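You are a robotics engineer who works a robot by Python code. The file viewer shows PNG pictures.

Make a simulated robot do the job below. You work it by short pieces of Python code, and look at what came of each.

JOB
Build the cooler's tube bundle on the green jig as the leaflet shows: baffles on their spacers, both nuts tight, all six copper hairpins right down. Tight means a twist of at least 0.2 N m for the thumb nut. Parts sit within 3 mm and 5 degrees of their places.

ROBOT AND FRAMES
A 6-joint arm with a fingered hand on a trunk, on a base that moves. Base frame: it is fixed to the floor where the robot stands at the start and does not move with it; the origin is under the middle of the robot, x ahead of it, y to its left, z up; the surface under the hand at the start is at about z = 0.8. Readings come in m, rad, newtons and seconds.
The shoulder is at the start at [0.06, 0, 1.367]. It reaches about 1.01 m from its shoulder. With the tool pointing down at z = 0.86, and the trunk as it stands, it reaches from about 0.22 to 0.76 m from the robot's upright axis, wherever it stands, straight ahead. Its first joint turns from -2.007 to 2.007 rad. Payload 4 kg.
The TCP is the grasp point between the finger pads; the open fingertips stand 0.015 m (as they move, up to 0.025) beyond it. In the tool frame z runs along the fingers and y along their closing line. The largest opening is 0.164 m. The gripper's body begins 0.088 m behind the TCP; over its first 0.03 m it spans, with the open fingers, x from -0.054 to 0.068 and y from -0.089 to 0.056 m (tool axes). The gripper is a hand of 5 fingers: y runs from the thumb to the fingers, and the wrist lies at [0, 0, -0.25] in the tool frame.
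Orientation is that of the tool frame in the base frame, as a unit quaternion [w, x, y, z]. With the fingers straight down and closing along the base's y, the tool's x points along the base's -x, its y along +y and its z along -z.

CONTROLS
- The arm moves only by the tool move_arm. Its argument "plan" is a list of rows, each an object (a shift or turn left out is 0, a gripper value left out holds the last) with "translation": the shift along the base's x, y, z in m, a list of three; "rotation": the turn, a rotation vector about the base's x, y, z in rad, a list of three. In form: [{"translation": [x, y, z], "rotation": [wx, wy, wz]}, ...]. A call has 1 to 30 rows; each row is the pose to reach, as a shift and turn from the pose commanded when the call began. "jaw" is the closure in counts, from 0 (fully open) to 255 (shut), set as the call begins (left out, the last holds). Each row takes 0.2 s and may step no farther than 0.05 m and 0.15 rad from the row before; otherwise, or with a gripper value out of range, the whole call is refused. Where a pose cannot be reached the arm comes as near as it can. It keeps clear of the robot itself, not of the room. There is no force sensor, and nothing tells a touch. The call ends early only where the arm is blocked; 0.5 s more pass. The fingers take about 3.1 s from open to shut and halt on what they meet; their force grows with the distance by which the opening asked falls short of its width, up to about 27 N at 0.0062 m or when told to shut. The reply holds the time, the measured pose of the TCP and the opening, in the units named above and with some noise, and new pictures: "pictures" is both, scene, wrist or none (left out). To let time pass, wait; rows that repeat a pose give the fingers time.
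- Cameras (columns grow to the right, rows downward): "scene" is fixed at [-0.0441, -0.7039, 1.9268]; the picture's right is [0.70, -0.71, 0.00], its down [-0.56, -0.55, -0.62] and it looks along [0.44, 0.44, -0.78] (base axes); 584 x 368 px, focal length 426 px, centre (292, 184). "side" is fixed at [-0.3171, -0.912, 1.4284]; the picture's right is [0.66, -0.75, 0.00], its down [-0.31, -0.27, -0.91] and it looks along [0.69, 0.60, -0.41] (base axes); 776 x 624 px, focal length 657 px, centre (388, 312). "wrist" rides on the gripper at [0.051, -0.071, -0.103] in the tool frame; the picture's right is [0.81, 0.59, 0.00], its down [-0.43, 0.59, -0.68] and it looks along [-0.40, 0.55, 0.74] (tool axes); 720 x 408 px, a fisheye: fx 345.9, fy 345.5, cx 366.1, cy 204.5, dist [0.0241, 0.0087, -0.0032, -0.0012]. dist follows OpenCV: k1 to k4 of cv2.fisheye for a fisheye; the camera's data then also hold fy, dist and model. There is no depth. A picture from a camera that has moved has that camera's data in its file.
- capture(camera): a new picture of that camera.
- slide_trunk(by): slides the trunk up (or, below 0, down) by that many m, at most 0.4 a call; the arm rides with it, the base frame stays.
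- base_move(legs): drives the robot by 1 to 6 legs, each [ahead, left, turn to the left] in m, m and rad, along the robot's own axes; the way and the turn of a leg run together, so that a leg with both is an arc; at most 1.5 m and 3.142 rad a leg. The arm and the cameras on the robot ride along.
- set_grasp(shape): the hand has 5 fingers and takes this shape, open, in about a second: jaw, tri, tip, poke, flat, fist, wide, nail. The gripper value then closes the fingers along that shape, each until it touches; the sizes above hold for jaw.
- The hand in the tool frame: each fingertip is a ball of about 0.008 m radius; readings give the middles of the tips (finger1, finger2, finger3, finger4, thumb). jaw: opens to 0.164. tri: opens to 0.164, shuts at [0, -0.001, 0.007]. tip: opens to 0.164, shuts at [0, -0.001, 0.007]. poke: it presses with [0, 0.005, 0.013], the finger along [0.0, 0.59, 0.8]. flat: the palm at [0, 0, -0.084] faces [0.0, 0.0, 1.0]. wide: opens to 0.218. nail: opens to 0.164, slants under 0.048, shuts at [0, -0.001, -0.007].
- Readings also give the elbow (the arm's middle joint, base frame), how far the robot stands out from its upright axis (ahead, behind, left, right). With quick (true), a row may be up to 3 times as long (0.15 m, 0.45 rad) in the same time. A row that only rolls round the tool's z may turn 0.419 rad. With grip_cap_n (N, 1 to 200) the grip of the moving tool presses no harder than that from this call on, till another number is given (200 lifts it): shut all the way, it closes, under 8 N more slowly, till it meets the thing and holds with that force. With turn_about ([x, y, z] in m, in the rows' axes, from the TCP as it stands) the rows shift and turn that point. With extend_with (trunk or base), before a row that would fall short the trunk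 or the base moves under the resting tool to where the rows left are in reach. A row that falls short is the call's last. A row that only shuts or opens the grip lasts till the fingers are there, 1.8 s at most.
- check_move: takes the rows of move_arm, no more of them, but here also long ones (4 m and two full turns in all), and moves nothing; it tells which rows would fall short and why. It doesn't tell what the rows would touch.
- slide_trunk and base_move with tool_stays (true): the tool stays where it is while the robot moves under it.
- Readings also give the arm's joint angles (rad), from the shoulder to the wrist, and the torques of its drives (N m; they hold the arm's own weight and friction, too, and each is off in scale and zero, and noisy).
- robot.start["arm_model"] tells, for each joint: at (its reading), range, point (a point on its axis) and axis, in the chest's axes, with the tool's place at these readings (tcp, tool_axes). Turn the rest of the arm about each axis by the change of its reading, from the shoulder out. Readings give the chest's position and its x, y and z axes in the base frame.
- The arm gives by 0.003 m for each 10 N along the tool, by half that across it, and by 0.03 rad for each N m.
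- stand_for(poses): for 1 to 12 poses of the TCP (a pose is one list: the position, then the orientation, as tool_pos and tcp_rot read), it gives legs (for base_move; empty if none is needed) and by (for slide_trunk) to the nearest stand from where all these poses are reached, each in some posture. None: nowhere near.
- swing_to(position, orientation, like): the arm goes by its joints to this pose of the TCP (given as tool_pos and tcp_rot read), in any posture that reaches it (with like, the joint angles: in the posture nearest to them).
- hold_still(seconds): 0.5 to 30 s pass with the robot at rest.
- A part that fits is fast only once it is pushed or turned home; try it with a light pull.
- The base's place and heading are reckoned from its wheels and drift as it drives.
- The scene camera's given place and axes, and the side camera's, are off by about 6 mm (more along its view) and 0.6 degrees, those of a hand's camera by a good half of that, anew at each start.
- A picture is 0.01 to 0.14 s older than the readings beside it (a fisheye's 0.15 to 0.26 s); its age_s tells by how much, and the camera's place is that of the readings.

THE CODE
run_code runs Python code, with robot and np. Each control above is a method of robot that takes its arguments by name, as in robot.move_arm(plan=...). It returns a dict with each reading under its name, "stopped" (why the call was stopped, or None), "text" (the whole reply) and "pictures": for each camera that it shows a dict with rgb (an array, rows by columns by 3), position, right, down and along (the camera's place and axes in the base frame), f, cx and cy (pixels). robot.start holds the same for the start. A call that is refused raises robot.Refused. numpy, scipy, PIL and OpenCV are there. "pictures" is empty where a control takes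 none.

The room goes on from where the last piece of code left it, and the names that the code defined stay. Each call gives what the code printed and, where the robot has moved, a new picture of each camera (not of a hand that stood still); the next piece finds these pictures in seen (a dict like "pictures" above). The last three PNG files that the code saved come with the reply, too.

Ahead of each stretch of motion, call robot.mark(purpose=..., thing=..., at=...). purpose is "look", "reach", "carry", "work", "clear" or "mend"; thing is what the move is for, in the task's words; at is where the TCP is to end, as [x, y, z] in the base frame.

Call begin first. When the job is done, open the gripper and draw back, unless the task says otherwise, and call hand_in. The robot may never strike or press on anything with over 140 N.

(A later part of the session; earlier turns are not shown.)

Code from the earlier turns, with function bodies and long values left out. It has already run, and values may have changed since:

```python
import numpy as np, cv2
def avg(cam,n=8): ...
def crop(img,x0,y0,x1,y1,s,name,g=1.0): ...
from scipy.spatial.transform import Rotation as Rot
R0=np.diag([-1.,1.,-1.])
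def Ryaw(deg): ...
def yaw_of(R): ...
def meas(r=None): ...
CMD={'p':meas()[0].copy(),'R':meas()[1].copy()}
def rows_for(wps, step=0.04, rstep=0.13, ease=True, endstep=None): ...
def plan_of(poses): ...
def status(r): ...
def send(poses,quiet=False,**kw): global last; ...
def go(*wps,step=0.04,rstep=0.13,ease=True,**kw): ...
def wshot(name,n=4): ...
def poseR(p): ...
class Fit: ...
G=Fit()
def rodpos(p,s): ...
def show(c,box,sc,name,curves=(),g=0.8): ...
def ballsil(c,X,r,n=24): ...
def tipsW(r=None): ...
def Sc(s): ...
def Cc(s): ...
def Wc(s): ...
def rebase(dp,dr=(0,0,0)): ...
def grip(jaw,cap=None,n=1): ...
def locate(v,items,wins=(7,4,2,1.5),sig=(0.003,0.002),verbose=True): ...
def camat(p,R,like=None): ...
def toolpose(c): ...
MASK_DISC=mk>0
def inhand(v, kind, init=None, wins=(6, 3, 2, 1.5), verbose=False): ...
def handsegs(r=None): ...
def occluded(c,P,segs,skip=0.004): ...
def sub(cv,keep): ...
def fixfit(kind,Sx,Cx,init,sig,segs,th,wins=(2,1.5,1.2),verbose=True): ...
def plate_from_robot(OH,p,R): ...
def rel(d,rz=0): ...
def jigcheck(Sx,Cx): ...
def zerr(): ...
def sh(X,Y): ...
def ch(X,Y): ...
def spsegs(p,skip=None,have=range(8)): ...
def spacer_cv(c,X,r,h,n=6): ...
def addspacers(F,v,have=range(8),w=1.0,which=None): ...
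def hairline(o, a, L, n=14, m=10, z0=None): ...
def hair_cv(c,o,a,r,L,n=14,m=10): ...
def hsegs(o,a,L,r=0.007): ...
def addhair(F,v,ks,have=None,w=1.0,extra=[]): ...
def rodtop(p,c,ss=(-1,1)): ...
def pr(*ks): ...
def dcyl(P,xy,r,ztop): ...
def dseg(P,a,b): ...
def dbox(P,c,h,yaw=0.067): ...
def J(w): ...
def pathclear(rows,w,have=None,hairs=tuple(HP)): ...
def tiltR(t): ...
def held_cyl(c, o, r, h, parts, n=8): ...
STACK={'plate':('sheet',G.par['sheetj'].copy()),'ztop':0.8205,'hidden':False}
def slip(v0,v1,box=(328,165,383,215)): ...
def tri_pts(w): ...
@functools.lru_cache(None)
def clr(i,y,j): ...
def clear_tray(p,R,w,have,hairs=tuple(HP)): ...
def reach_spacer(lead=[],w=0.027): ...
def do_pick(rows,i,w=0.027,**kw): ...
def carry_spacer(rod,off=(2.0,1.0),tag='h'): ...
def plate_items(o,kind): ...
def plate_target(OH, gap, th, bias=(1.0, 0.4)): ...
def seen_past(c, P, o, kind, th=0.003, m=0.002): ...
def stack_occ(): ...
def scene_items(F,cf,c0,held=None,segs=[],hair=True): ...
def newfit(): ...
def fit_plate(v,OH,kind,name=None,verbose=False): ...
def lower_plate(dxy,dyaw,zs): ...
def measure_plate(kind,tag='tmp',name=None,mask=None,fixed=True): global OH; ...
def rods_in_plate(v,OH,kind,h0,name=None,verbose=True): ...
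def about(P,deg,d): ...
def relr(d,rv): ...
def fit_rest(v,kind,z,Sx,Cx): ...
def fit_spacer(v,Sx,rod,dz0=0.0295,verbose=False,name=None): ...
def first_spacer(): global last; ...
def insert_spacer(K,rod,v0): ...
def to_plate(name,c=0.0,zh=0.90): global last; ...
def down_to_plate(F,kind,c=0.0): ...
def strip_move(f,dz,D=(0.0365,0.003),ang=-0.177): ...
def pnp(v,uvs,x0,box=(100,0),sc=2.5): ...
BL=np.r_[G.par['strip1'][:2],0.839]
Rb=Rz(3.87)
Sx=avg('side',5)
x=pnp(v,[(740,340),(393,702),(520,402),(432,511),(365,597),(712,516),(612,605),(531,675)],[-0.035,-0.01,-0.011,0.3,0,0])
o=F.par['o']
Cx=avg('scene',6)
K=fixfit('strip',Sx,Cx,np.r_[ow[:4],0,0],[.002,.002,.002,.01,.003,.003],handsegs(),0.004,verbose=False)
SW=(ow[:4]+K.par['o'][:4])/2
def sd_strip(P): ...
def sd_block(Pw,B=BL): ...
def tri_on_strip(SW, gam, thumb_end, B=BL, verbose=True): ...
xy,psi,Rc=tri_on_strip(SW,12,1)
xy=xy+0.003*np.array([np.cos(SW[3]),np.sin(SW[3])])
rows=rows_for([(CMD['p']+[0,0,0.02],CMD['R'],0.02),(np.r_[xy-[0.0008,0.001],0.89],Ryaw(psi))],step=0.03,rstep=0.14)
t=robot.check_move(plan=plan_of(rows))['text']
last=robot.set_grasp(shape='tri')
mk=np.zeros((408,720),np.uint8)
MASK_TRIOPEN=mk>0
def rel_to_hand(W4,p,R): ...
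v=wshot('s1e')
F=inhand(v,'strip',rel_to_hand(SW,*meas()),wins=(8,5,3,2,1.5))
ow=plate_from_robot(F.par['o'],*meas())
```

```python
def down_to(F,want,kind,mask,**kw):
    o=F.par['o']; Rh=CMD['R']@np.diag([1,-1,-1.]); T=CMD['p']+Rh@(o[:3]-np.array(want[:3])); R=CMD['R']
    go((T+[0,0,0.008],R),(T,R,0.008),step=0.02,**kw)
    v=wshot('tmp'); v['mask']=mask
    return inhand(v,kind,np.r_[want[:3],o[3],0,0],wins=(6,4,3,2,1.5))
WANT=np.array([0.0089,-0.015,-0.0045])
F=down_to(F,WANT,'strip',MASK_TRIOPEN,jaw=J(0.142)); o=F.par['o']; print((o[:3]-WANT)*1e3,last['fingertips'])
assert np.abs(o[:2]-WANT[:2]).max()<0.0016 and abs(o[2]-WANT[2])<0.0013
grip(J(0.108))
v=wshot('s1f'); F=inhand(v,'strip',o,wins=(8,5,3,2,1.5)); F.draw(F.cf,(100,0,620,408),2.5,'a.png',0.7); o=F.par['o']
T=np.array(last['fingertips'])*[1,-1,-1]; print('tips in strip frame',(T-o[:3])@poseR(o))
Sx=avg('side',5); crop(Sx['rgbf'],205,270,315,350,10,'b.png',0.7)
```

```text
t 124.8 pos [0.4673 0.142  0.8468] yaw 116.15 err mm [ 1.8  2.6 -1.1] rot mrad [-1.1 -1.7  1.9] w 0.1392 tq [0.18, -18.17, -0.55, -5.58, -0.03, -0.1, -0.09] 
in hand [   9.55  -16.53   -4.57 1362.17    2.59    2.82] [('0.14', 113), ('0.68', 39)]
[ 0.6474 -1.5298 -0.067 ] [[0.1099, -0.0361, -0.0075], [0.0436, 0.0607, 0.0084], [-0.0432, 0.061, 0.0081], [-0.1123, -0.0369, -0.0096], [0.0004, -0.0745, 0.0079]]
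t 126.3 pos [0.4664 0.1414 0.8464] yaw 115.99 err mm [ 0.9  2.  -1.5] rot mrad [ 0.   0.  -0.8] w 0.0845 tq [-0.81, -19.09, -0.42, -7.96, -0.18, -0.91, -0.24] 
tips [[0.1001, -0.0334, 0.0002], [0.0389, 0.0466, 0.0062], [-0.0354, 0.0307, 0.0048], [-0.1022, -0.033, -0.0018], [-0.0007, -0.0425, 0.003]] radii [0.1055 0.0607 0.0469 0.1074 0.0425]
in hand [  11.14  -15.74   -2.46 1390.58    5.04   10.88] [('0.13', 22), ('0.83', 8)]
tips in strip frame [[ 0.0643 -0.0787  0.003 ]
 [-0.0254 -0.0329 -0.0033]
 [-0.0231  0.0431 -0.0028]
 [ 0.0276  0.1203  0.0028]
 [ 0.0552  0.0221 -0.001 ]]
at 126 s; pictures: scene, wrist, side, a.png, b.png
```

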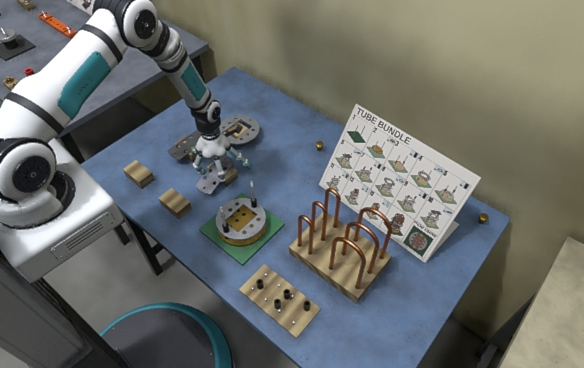

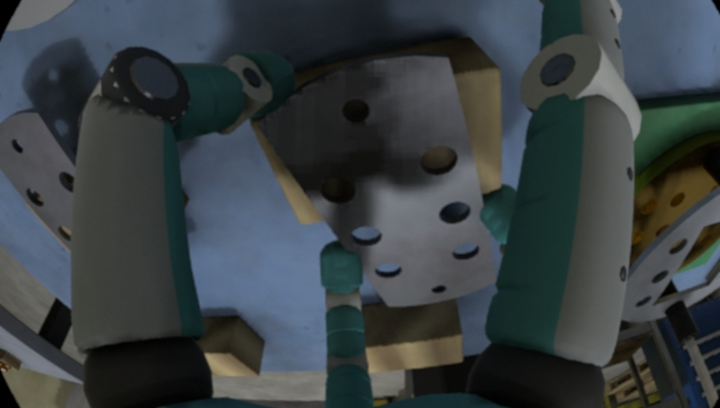

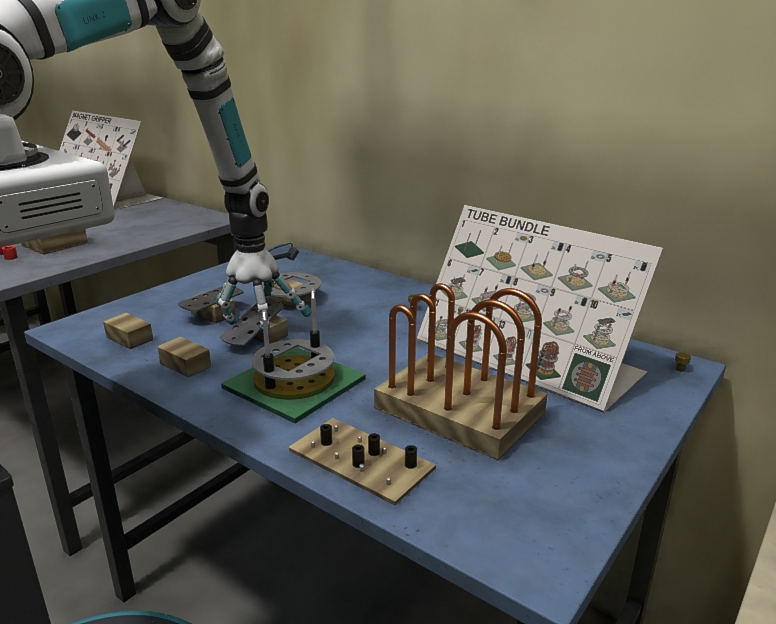

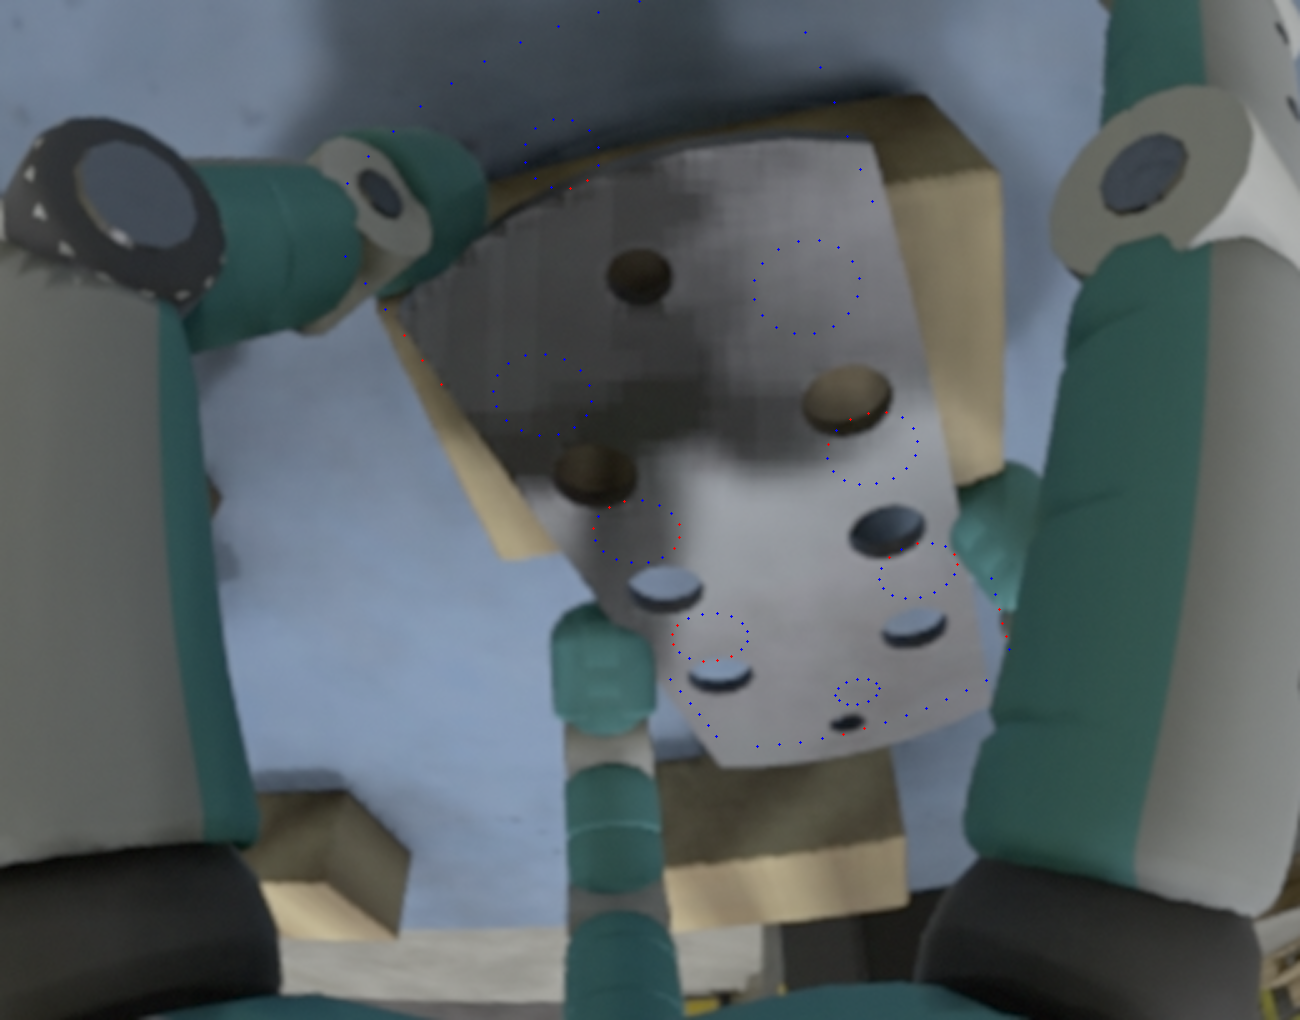

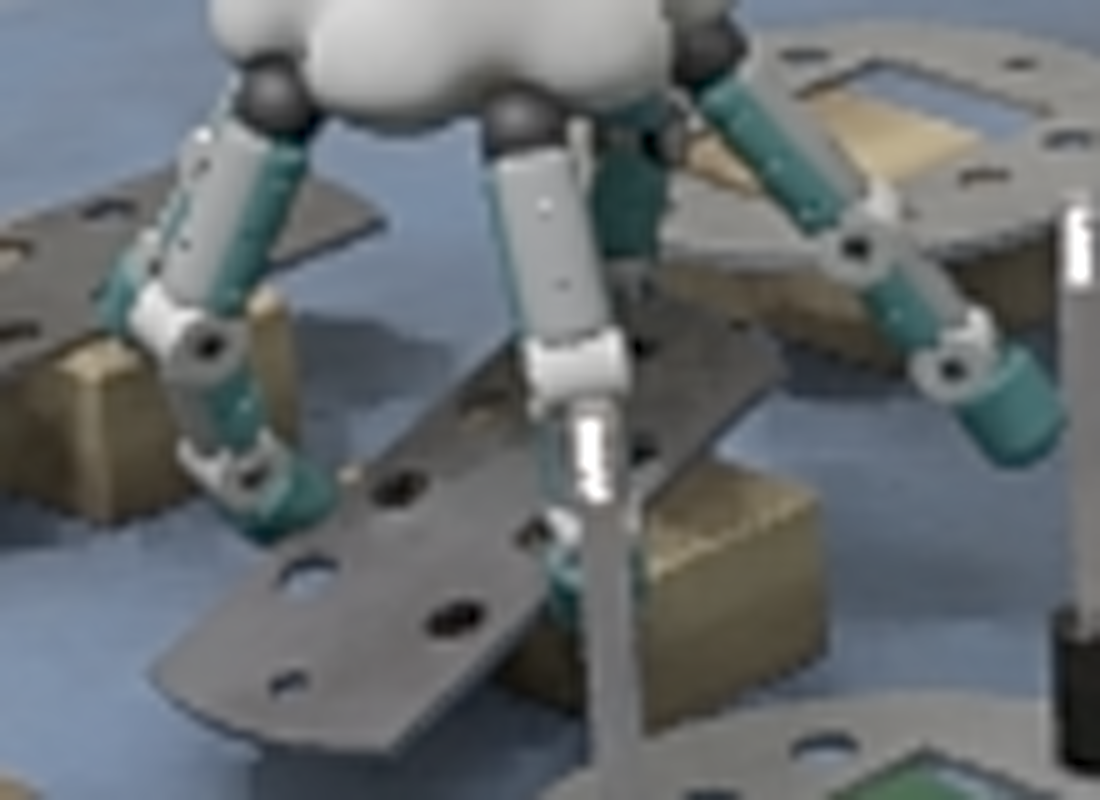

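```python
v2=wshot('s1g')
print('change',np.abs(v2['rgbf']-v['rgbf']).mean(),np.abs(seen['wrist']['rgb']-v['rgbf']).mean())
# +x end is at the thumb; +y side of the strip is on the left of the picture
x=pnp(v2,[(640,277),(848,722),(595,475),(666,588),(720,675),(847,400),(886,530),(914,627)],[0.01,-0.04,-0.005,1.4,0.2,0])
F=inhand(v2,'strip',x,wins=(3,2,1.5)); o=F.par['o']; F.draw(F.cf,(100,0,620,408),2.5,'a.png',0.7)
T=np.array(last['fingertips'])*[1,-1,-1]
print('tips in strip frame',(T-o[:3])@poseR(o))
ow=plate_from_robot(o,*meas())
print('strip world',ow*1e3,'rel block',Rb.T@(ow[:3]-BL)*1e3)
print('tips rel block',(tipsW()-BL)@Rb*1e3)
print('underside corners rel block',((np.array([(a*0.0675,b*0.0325,-0.004) for a in (1,0,-1) for b in (1,-1)])@poseR(ow).T+ow[:3])-BL)@Rb*1e3)
print(last['text'])
Cx=avg('scene',6); crop(Cx['rgbf'],180,130,270,210,12,'b.png',0.7)
```

```text
change 1.9355506 4.280599
[   4.907   -33.6191   -5.2635 1324.603    49.876   -19.4767] 0.4430681893744577
in hand [   5.19  -33.18   -4.21 1323.55   55.88  -20.36] [('0.14', 111), ('0.38', 42)]
tips in strip frame [[ 0.0879 -0.0757 -0.0016]
 [-0.0049 -0.036  -0.0019]
 [-0.0075  0.04    0.0001]
 [ 0.0382  0.1203  0.0045]
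 [ 0.0719  0.0242 -0.0029]]
strip world [438.8474 122.1973 842.192  206.5331   6.1938 -59.1541] rel block [-34.6638  -3.1821   3.192 ]
tips rel block [[ 62.755  -66.0394   7.2   ]
 [-34.4012 -39.4664   1.2   ]
 [-47.6479  35.3522   2.6   ]
 [-13.7887 121.2212   9.2   ]
 [ 33.2305  30.7684   4.4   ]]
underside corners rel block [[  27.8075   38.3606    2.9934]
 [  36.801   -26.013     3.3876]
 [ -38.923    29.0134   -0.998 ]
 [ -29.9295  -35.3602   -0.6038]
 [-105.6534   19.6662   -4.9894]
 [ -96.6599  -44.7074   -4.5952]]
time_s: 126.3
tool_pos: [0.4664, 0.1414, 0.8464]
tcp_rot: [0.0, 0.848, -0.53, 0.0]
gripper_width: 0.0845
shape: tri
fingertips: [[0.1001, -0.0334, 0.0002], [0.0389, 0.0466, 0.0062], [-0.0354, 0.0307, 0.0048], [-0.1022, -0.033, -0.0018], [-0.0007, -0.0425, 0.003]]
joint angles: [-0.274, 1.18, 0.0, 1.621, 0.002, 0.337, 2.962]
joint torques: [-0.81, -19.09, -0.42, -7.96, -0.18, -0.91, -0.24]
elbow: [0.2984, 0.0907, 1.4665]
joints allow a turn about the tool's z of: [0.0, -5.934]
trunk travel left (down, up): [-0.895, 0.095]
robot x, y, heading: [-0.088, -0.0007, 0.002]
stands out: [0.671, 0.317, 0.308, 0.308]
chest position: [-0.088, 0.0019, 1.367]
chest axes: [[1.0, 0.0, -0.0018], [0.0, 1.0, -0.0013], [0.0018, 0.0013, 1.0]]
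at 126 s; pictures: a.png, b.png
```

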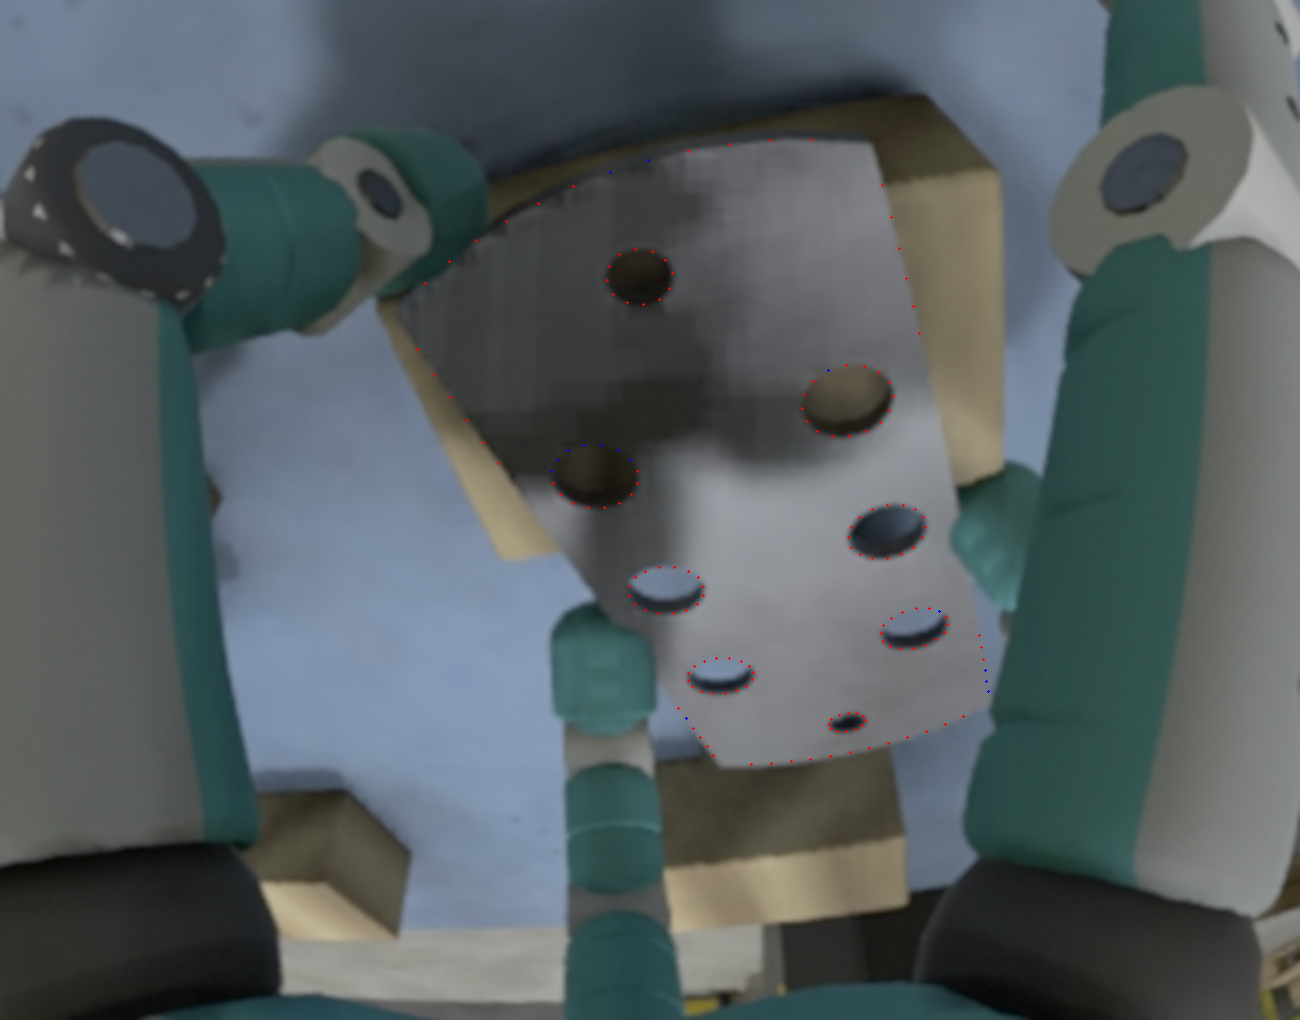

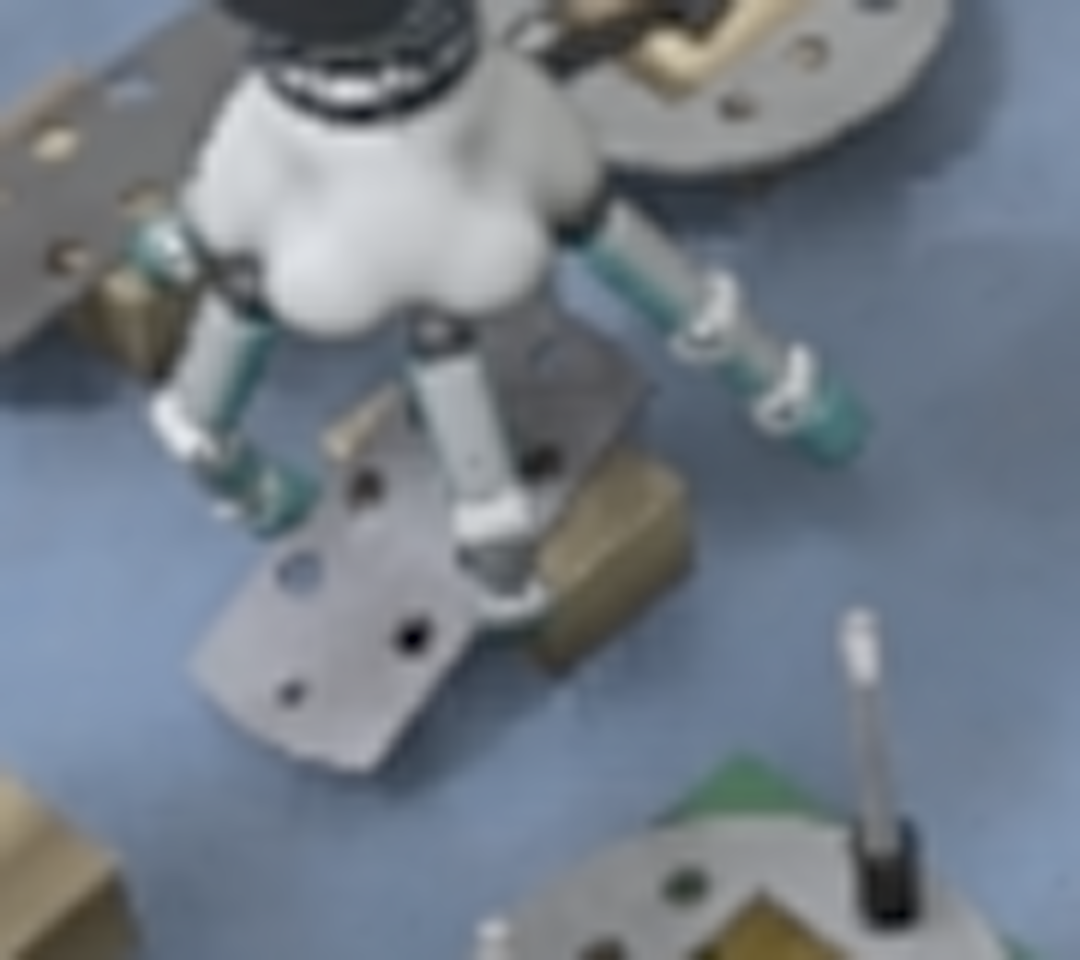

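```python
grip(J(0.099))
v=wshot('s1h'); F=inhand(v,'strip',o,wins=(8,5,3,2,1.5)); F.draw(F.cf,(100,0,620,408),2.5,'a.png',0.7)
Sx=avg('side',5); crop(Sx['rgbf'],205,270,315,360,10,'b.png',0.7)
```

```text
t 127.8 pos [0.4675 0.1421 0.8471] yaw 116.24 err mm [ 2.   2.7 -0.8] rot mrad [ 0.6 -2.8  3.6] w 0.1032 tq [-0.24, -17.5, -0.37, -6.12, -0.03, -0.13, -0.07] 
tips [[0.1072, -0.035, -0.0063], [0.0387, 0.0532, 0.0072], [-0.0342, 0.0463, 0.0069], [-0.1077, -0.0345, -0.0065], [0.0003, -0.0572, 0.0074]] radii [0.1128 0.0658 0.0576 0.1131 0.0572]
in hand [   5.88  -32.15   -2.79 1309.45   38.28  -51.45] [('0.35', 37), ('0.99', 5)]
at 128 s; pictures: scene, wrist, side, a.png, b.png
```

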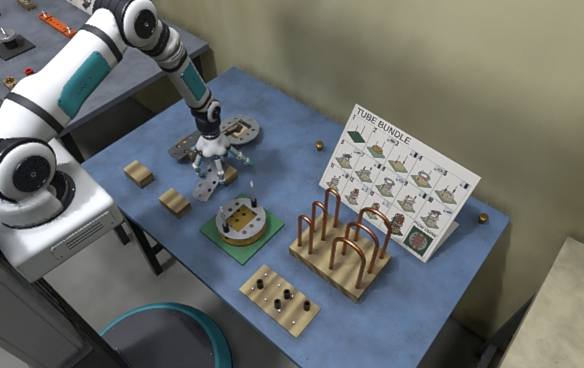

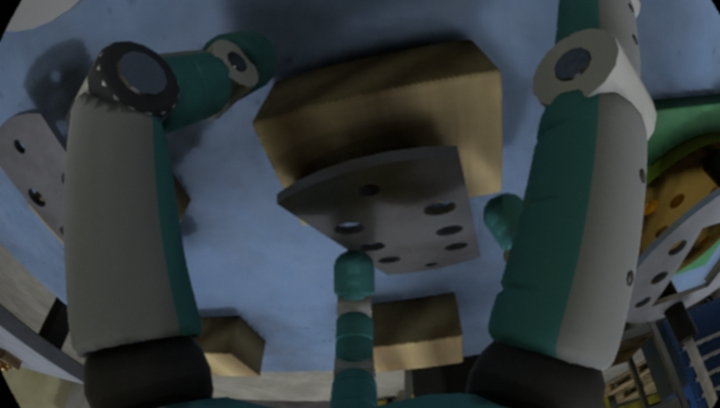

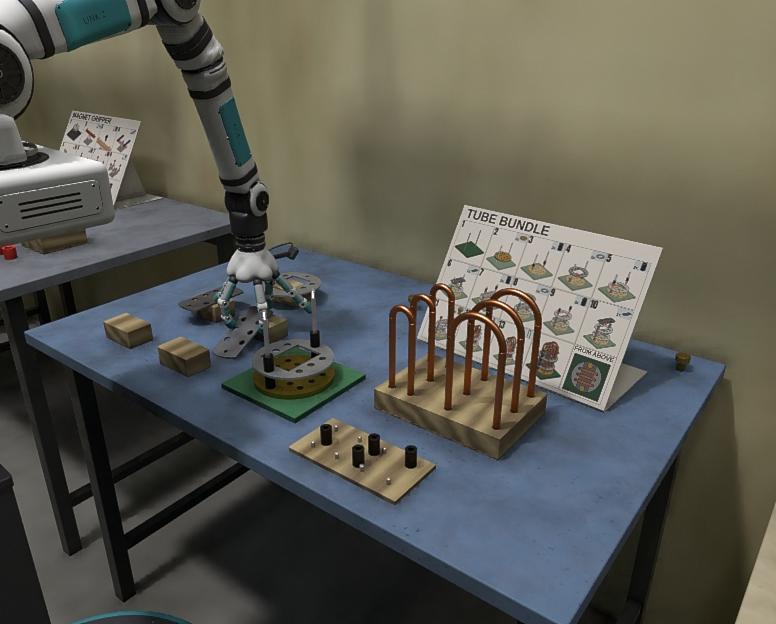

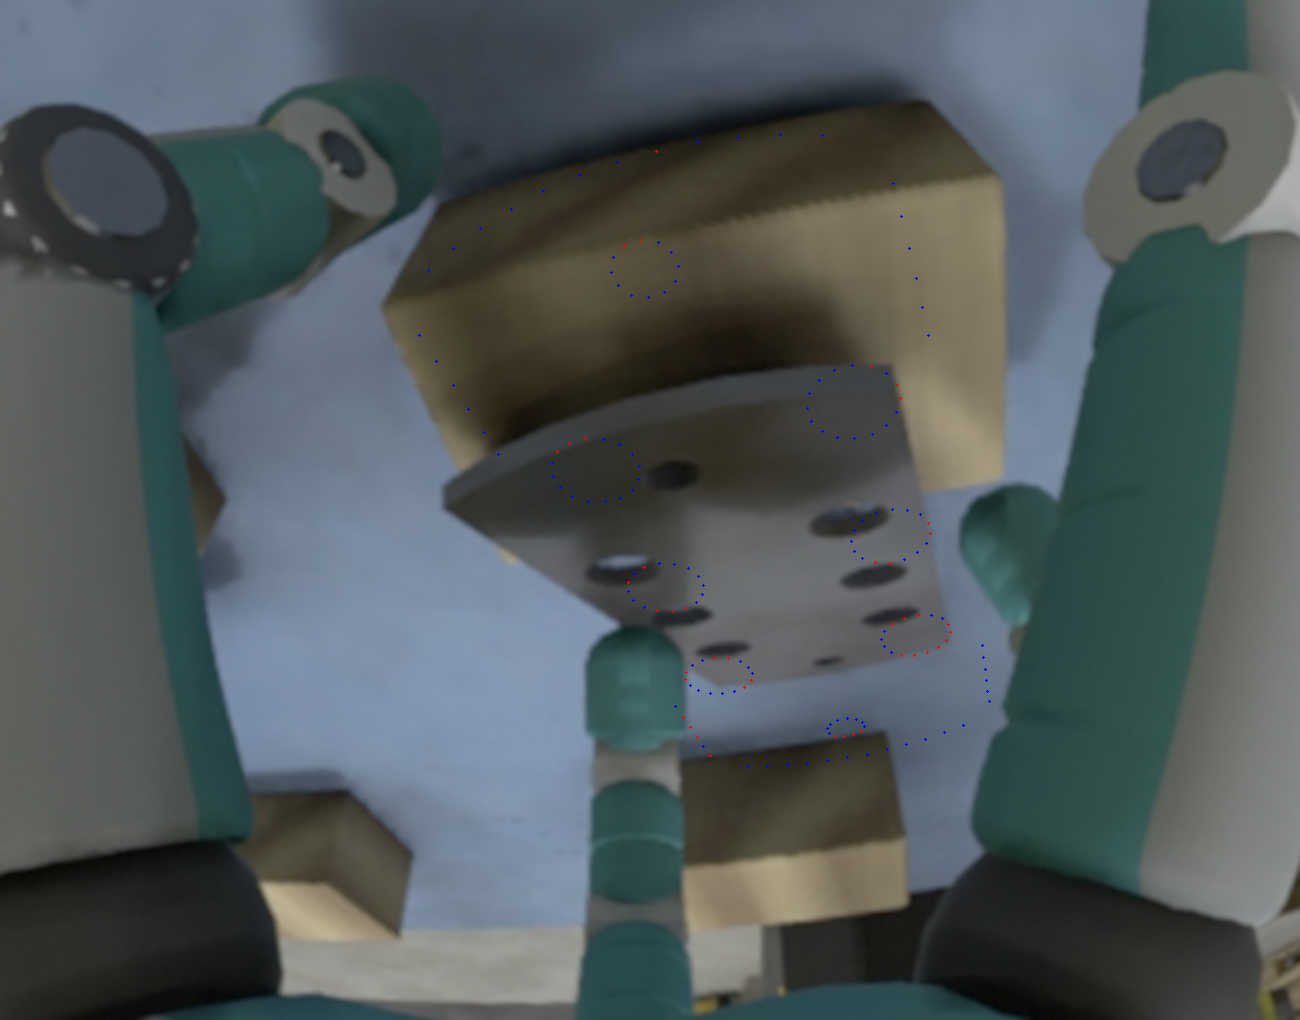

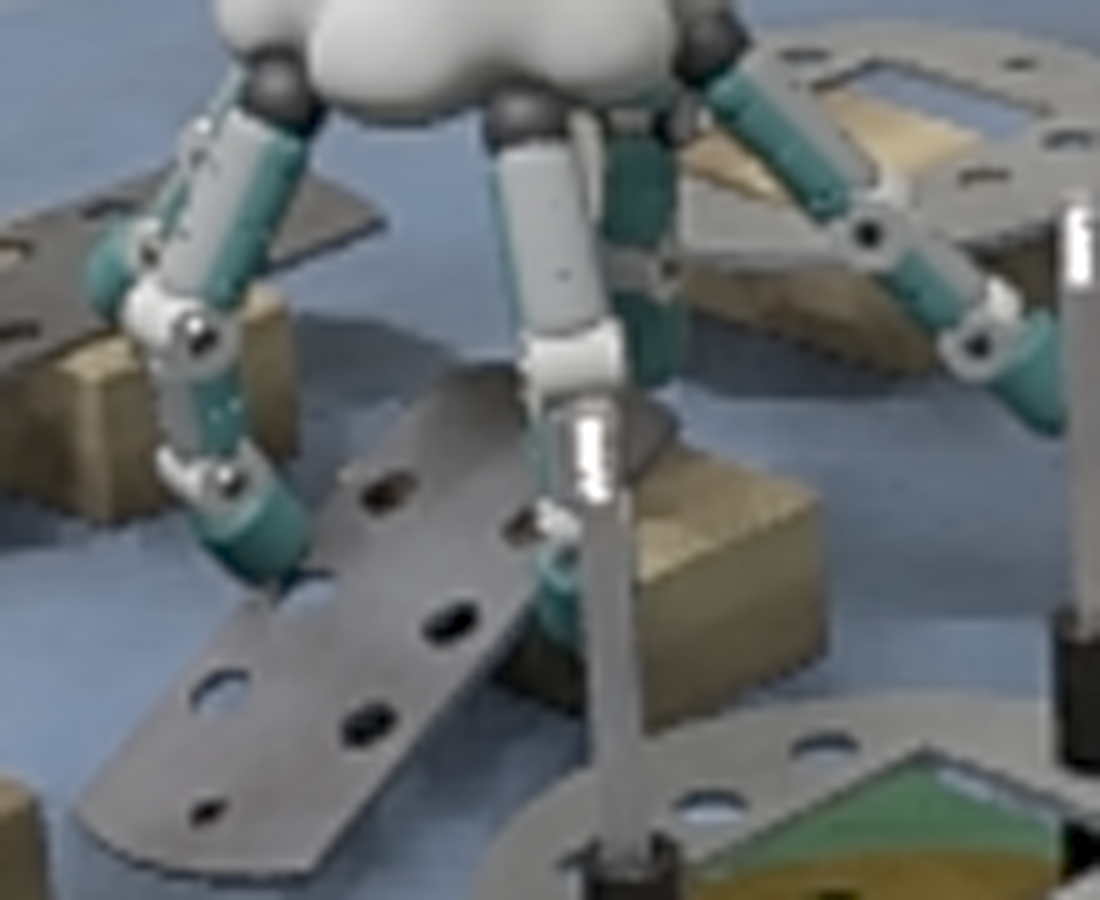

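```python
x=pnp(v,[(673,475),(828,661),(622,569),(680,616),(723,649),(849,521),(873,576),(890,616)],[0.0,-0.05,-0.015,1.3,0.4,-0.1])
F=inhand(v,'strip',x,wins=(3,2,1.5)); o=F.par['o']; F.draw(F.cf,(230,100,520,300),4.5,'a.png',0.6)
T=np.array(last['fingertips'])*[1,-1,-1]
print('tips in strip frame',(T-o[:3])@poseR(o))
ow=plate_from_robot(o,*meas())
def pfr(OH,p,R):
    Rh=R@np.diag([1,-1,-1.]); X=p+Rh@OH[:3]; Rp=Rh@poseR(OH); n=Rp[:,2]; a=np.cross([0,0,1.],n); a=a/np.linalg.norm(a)*np.arccos(np.clip(n[2],-1,1))
    Q=Rot.from_rotvec(-a).as_matrix()@Rp; return np.r_[X,np.arctan2(Q[1,0],Q[0,0]),a[:2]]
plate_from_robot=pfr
ow=pfr(o,*meas()); Cx=avg('scene',6)
K=fixfit('strip',Sx,Cx,ow,[.002,.002,.002,.02,.02,.02],handsegs(),0.004,wins=(3,2,1.5),verbose=True); K.draw(K.cf['S'],(205,290,285,365),12,'b.png',0.7)
print('strip world',ow*1e3,'rel block',Rb.T@(ow[:3]-BL)*1e3); print(poseR(ow))
print('tips rel block',(tipsW()-BL)@Rb*1e3)
for W in (ow,K.par['o']): print('underside rel block',((np.array([(a*0.0675,b*0.0325,-0.004) for a in (1,0.4,0,-1) for b in (1,-1)]+[(-0.075,0,-0.004)])@poseR(W).T+W[:3])-BL)@Rb*1e3)
```

```text
[  -5.1144  -52.506   -15.7253 1318.3573  367.5466 -156.7361] 0.5192643396345034
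in hand [  -5.05  -52.54  -15.42 1321.76  370.07 -152.08] [('0.16', 111), ('0.15', 43)]
tips in strip frame [[ 0.1112 -0.087  -0.0282]
 [ 0.0121 -0.0428  0.0013]
 [ 0.0026  0.0293  0.0099]
 [ 0.0643  0.1202  0.004 ]
 [ 0.1027  0.0226 -0.0329]]
Sh:74/86,0.10 Sr:33/38,0.45 Ch:83/85,0.16 Cr:39/40,0.36
o [ 416.11  123.25  830.27  201.97   22.84 -389.5 ] +- [0.36 0.53 0.4  6.1  7.29 6.47]
drS [-0.21] +- [0.14]
drC [-0.56] +- [0.17]
strip world [ 418.1845  123.4019  831.534   208.9196   27.8611 -401.9289] rel block [-55.1983  -0.5857  -7.466 ]
[[ 0.8992 -0.1963 -0.3911]
 [ 0.2019  0.979  -0.0271]
 [ 0.3883 -0.0546  0.9199]]
tips rel block [[ 68.4204 -71.0681  14.5653]
 [-39.1765 -41.2928   0.7783]
 [-60.5467  28.7454   1.0505]
 [-13.8455 127.463   14.6259]
 [ 48.2951  36.2409   0.8578]]
underside rel block [[   3.6275   41.0955   13.2875]
 [  12.0615  -23.2573   16.8365]
 [ -33.2572   35.3941   -2.4371]
 [ -24.8232  -28.9586    1.1119]
 [ -57.847    31.5933  -12.9202]
 [ -49.413   -32.7594   -9.3712]
 [-119.3216   22.0911  -39.1278]
 [-110.8875  -42.2616  -35.5788]
 [-121.935   -11.1411  -40.2653]]
underside rel block [[   2.1051   40.6864   11.2129]
 [  10.1183  -23.7209   14.7457]
 [ -35.0171   35.2316   -4.0331]
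 [ -27.0038  -29.1757   -0.5003]
 [ -59.7652   31.5951  -14.1972]
 [ -51.7519  -32.8123  -10.6643]
 [-121.6354   22.5037  -39.6072]
 [-113.6222  -41.9037  -36.0743]
 [-124.5033  -10.7101  -40.6641]]
at 128 s; pictures: a.png, b.png
```

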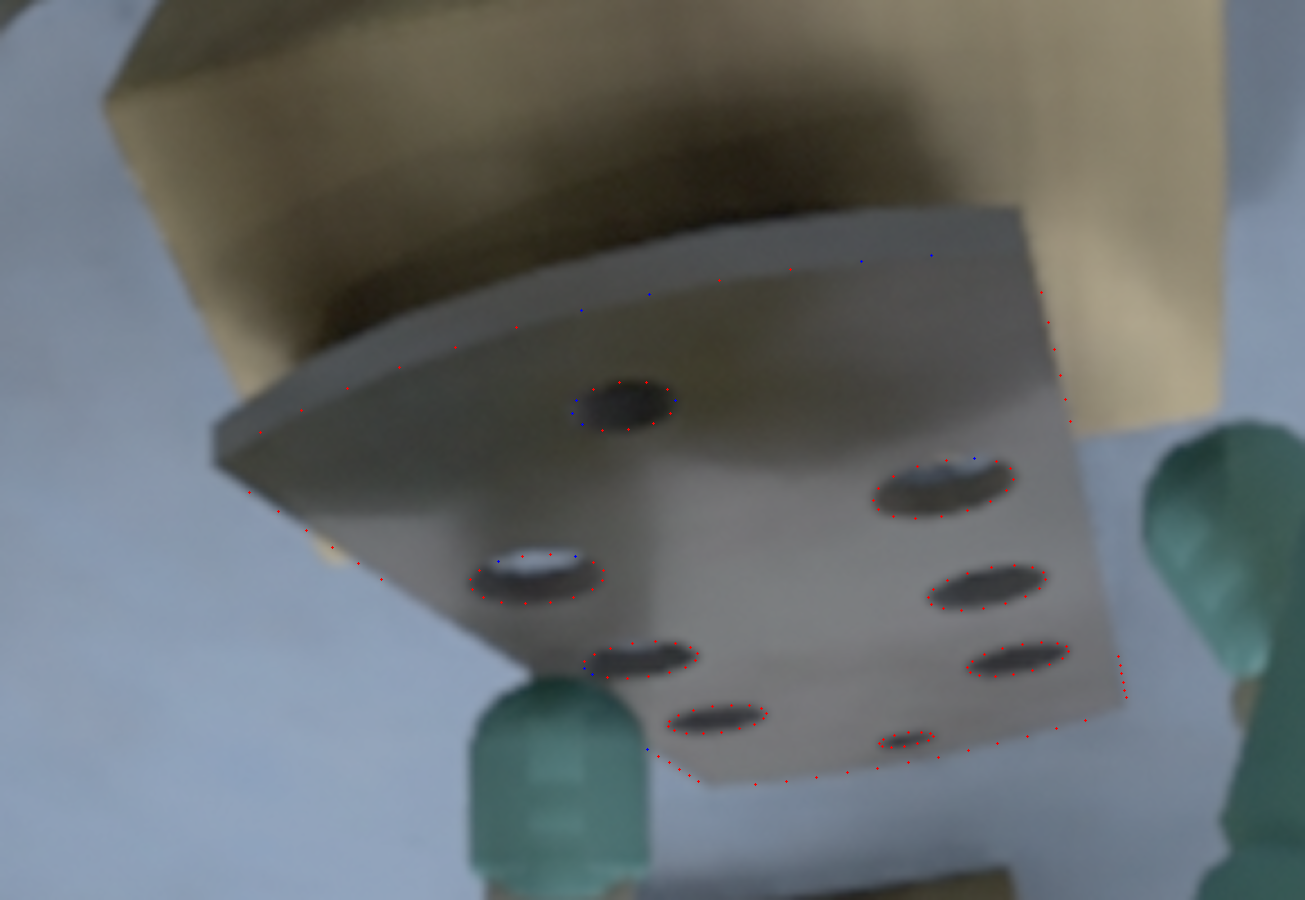

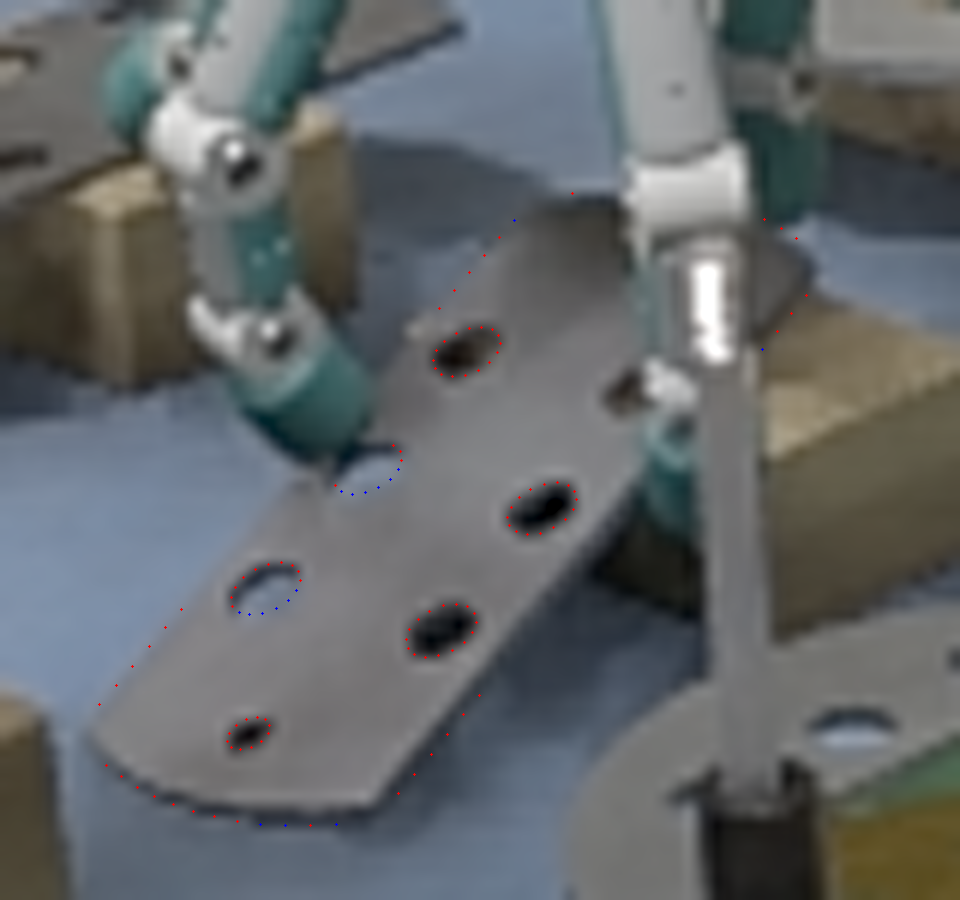

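```python
WS=(ow+K.par['o'])/2
def lean_grasp(W,xs=-0.006,less=4.5):
    Rs=poseR(W); R=Rs@Rot.from_euler('y',less,degrees=True).as_matrix()@R0
    return W[:3]+Rs@[xs,0.0043,-0.002]-0.0068*R[:,2],R
def hand_vs_world(p,R,w,W):
    Q=tri_pts(w); P=Q[:,:3]@R.T+p; r=Q[:,3]; ds={'table':(P[:,2]-0.8-r)}
    for nm in ('strip1','strip2','ring2','sheet'): ds['b'+nm]=dbox(P,np.r_[G.par[nm][:2],0.8195],np.array([0.0272,0.0445,0.0195]))-r
    ds['jig']=dbox(P,np.r_[G.par['jig'][:2],0.805],np.array([0.095,0.095,0.005]))-r
    ds['stack']=dcyl(P,G.par['jig'][:2],0.075,STACK['ztop'])-r
    if W is not None:
        q=np.abs((P-W[:3])@poseR(W)+[0,0,0.002])-[0.073,0.0325,0.002]; ds['strip']=np.linalg.norm(np.maximum(q,0),axis=1)-r
    return {k:(round(float(d.min())*1e3,1),int(d.argmin())) for k,d in ds.items() if d.min()<0.02}
GP,GR=lean_grasp(WS); print(GP,GR,yaw_of(GR)); print(hand_vs_world(GP,GR,0.088,WS),hand_vs_world(GP,GR,0.072,None))
PRE=GP-0.04*GR[:,2]; print(PRE,hand_vs_world(PRE,GR,0.088,WS))
azr=np.arctan2(PRE[1]-0.002,PRE[0]+0.088); tax=np.array([np.sin(azr),-np.cos(azr),0])
p0=CMD['p'].copy()
wp=[(p0+[0,0,0.045],CMD['R'],0.025),((0.452,0.137,0.902),Ryaw(-160)),((0.437,0.133,0.905),Ryaw(-76)),((0.422,0.13,0.90),Ryaw(0)),(PRE+[0.004,0,0.008],Rot.from_rotvec(tax*0.24).as_matrix()@Ryaw(10)),(PRE,GR)]
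rows=rows_for(wp[:1],0.025,ease=False); n1=len(rows)
allrows=rows_for(wp,step=0.03,rstep=0.145); print(len(allrows))
print(min(min([d[0] for d in hand_vs_world(p,R,0.10,WS).values()]+[99]) for p,R in allrows[2:]))
for k in range(0,len(allrows),30): print(robot.check_move(plan=plan_of(allrows[k:k+30] if k==0 else allrows[5:k:6]+allrows[k:]))['text'][:300])
```

```text
[0.4095 0.1263 0.833 ] [[-0.9298 -0.1931  0.3134]
 [-0.2004  0.9797  0.009 ]
 [-0.3088 -0.0545 -0.9496]] 12.164155233485625
{'table': (-6.0, 57), 'bstrip1': (1.9, 30), 'bsheet': (5.4, 48), 'strip': (3.9, 30)} {'table': (-6.0, 57), 'bstrip1': (4.7, 30), 'bsheet': (5.4, 48)}
[0.397 0.126 0.871] {'bsheet': (7.5, 57)}
35
7.5
would fall short: row 25, 26, 27, 28, 29, 30 (row 25: joint 6 at its end (1 is at the shoulder); short by 0.001 m and 2.81 rad; another posture of the arm reaches the last pose; with extend_with the robot looks for a place from which the rows are in reach)
fingertips at the last pose, as now bent (b
would fall short: row 5, 6, 7, 8, 9, 10 (row 5: joint 6 at its end (1 is at the shoulder); short by 0.004 m and 2.112 rad; another posture of the arm reaches the last pose; with extend_with the robot looks for a place from which the rows are in reach)
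fingertips at the last pose, as now bent (base f
at 128 s; pictures: scene, wrist, side
```

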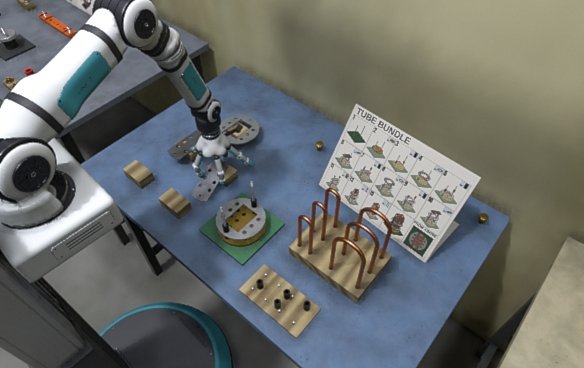

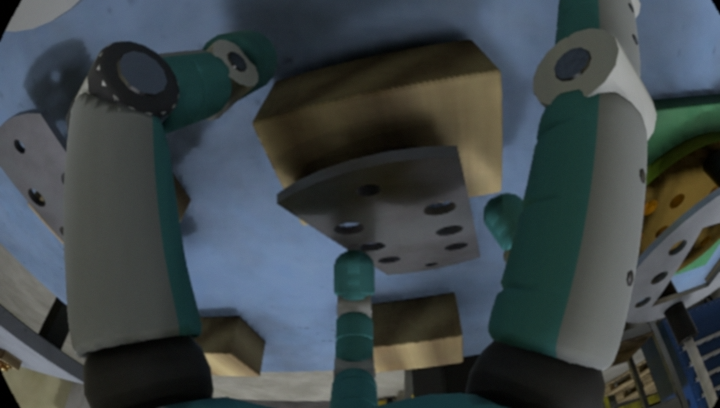

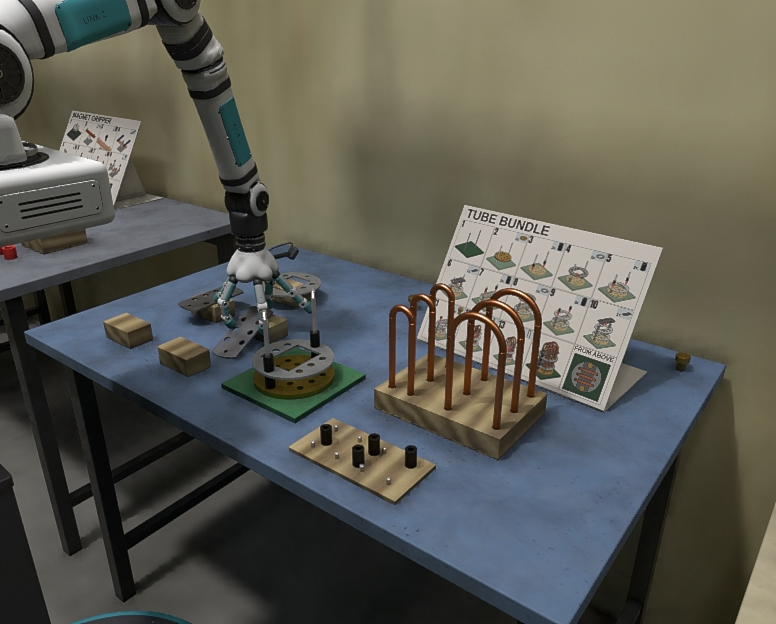

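```python
import inspect
from PIL import Image
Sx=avg('side',6); Cx=avg('scene',6); v=wshot('cur',4)
Image.fromarray(Sx['rgb']).resize((1552,1248),Image.LANCZOS).save('a_side.png')
Image.fromarray(Cx['rgb']).resize((1752,1104),Image.LANCZOS).save('a_scene.png')
Image.fromarray(v['rgb']).resize((1440,816),Image.LANCZOS).save('a_wrist.png')
print(WS,GP,PRE,CMD, last.keys())
```

```text
[ 0.4171  0.1233  0.8309  0.2054  0.0254 -0.3957] [0.4095 0.1263 0.833 ] [0.397 0.126 0.871] {'p': array([0.4655, 0.1394, 0.8479]), 'R': array([[ 0.4389, -0.8985,  0.    ],
       [-0.8985, -0.4389,  0.    ],
       [ 0.    ,  0.    , -1.    ]])} dict_keys(['stopped', 'text', 'time_s', 'tool_pos', 'tcp_rot', 'gripper_width', 'shape', 'fingertips', 'joint angles', 'joint torques', 'elbow', "joints allow a turn about the tool's z of", 'trunk travel left (down, up)', 'robot x, y, heading', 'stands out', 'chest position', 'chest axes', 'pictures'])
at 128 s; pictures: a_side.png, a_scene.png, a_wrist.png
```

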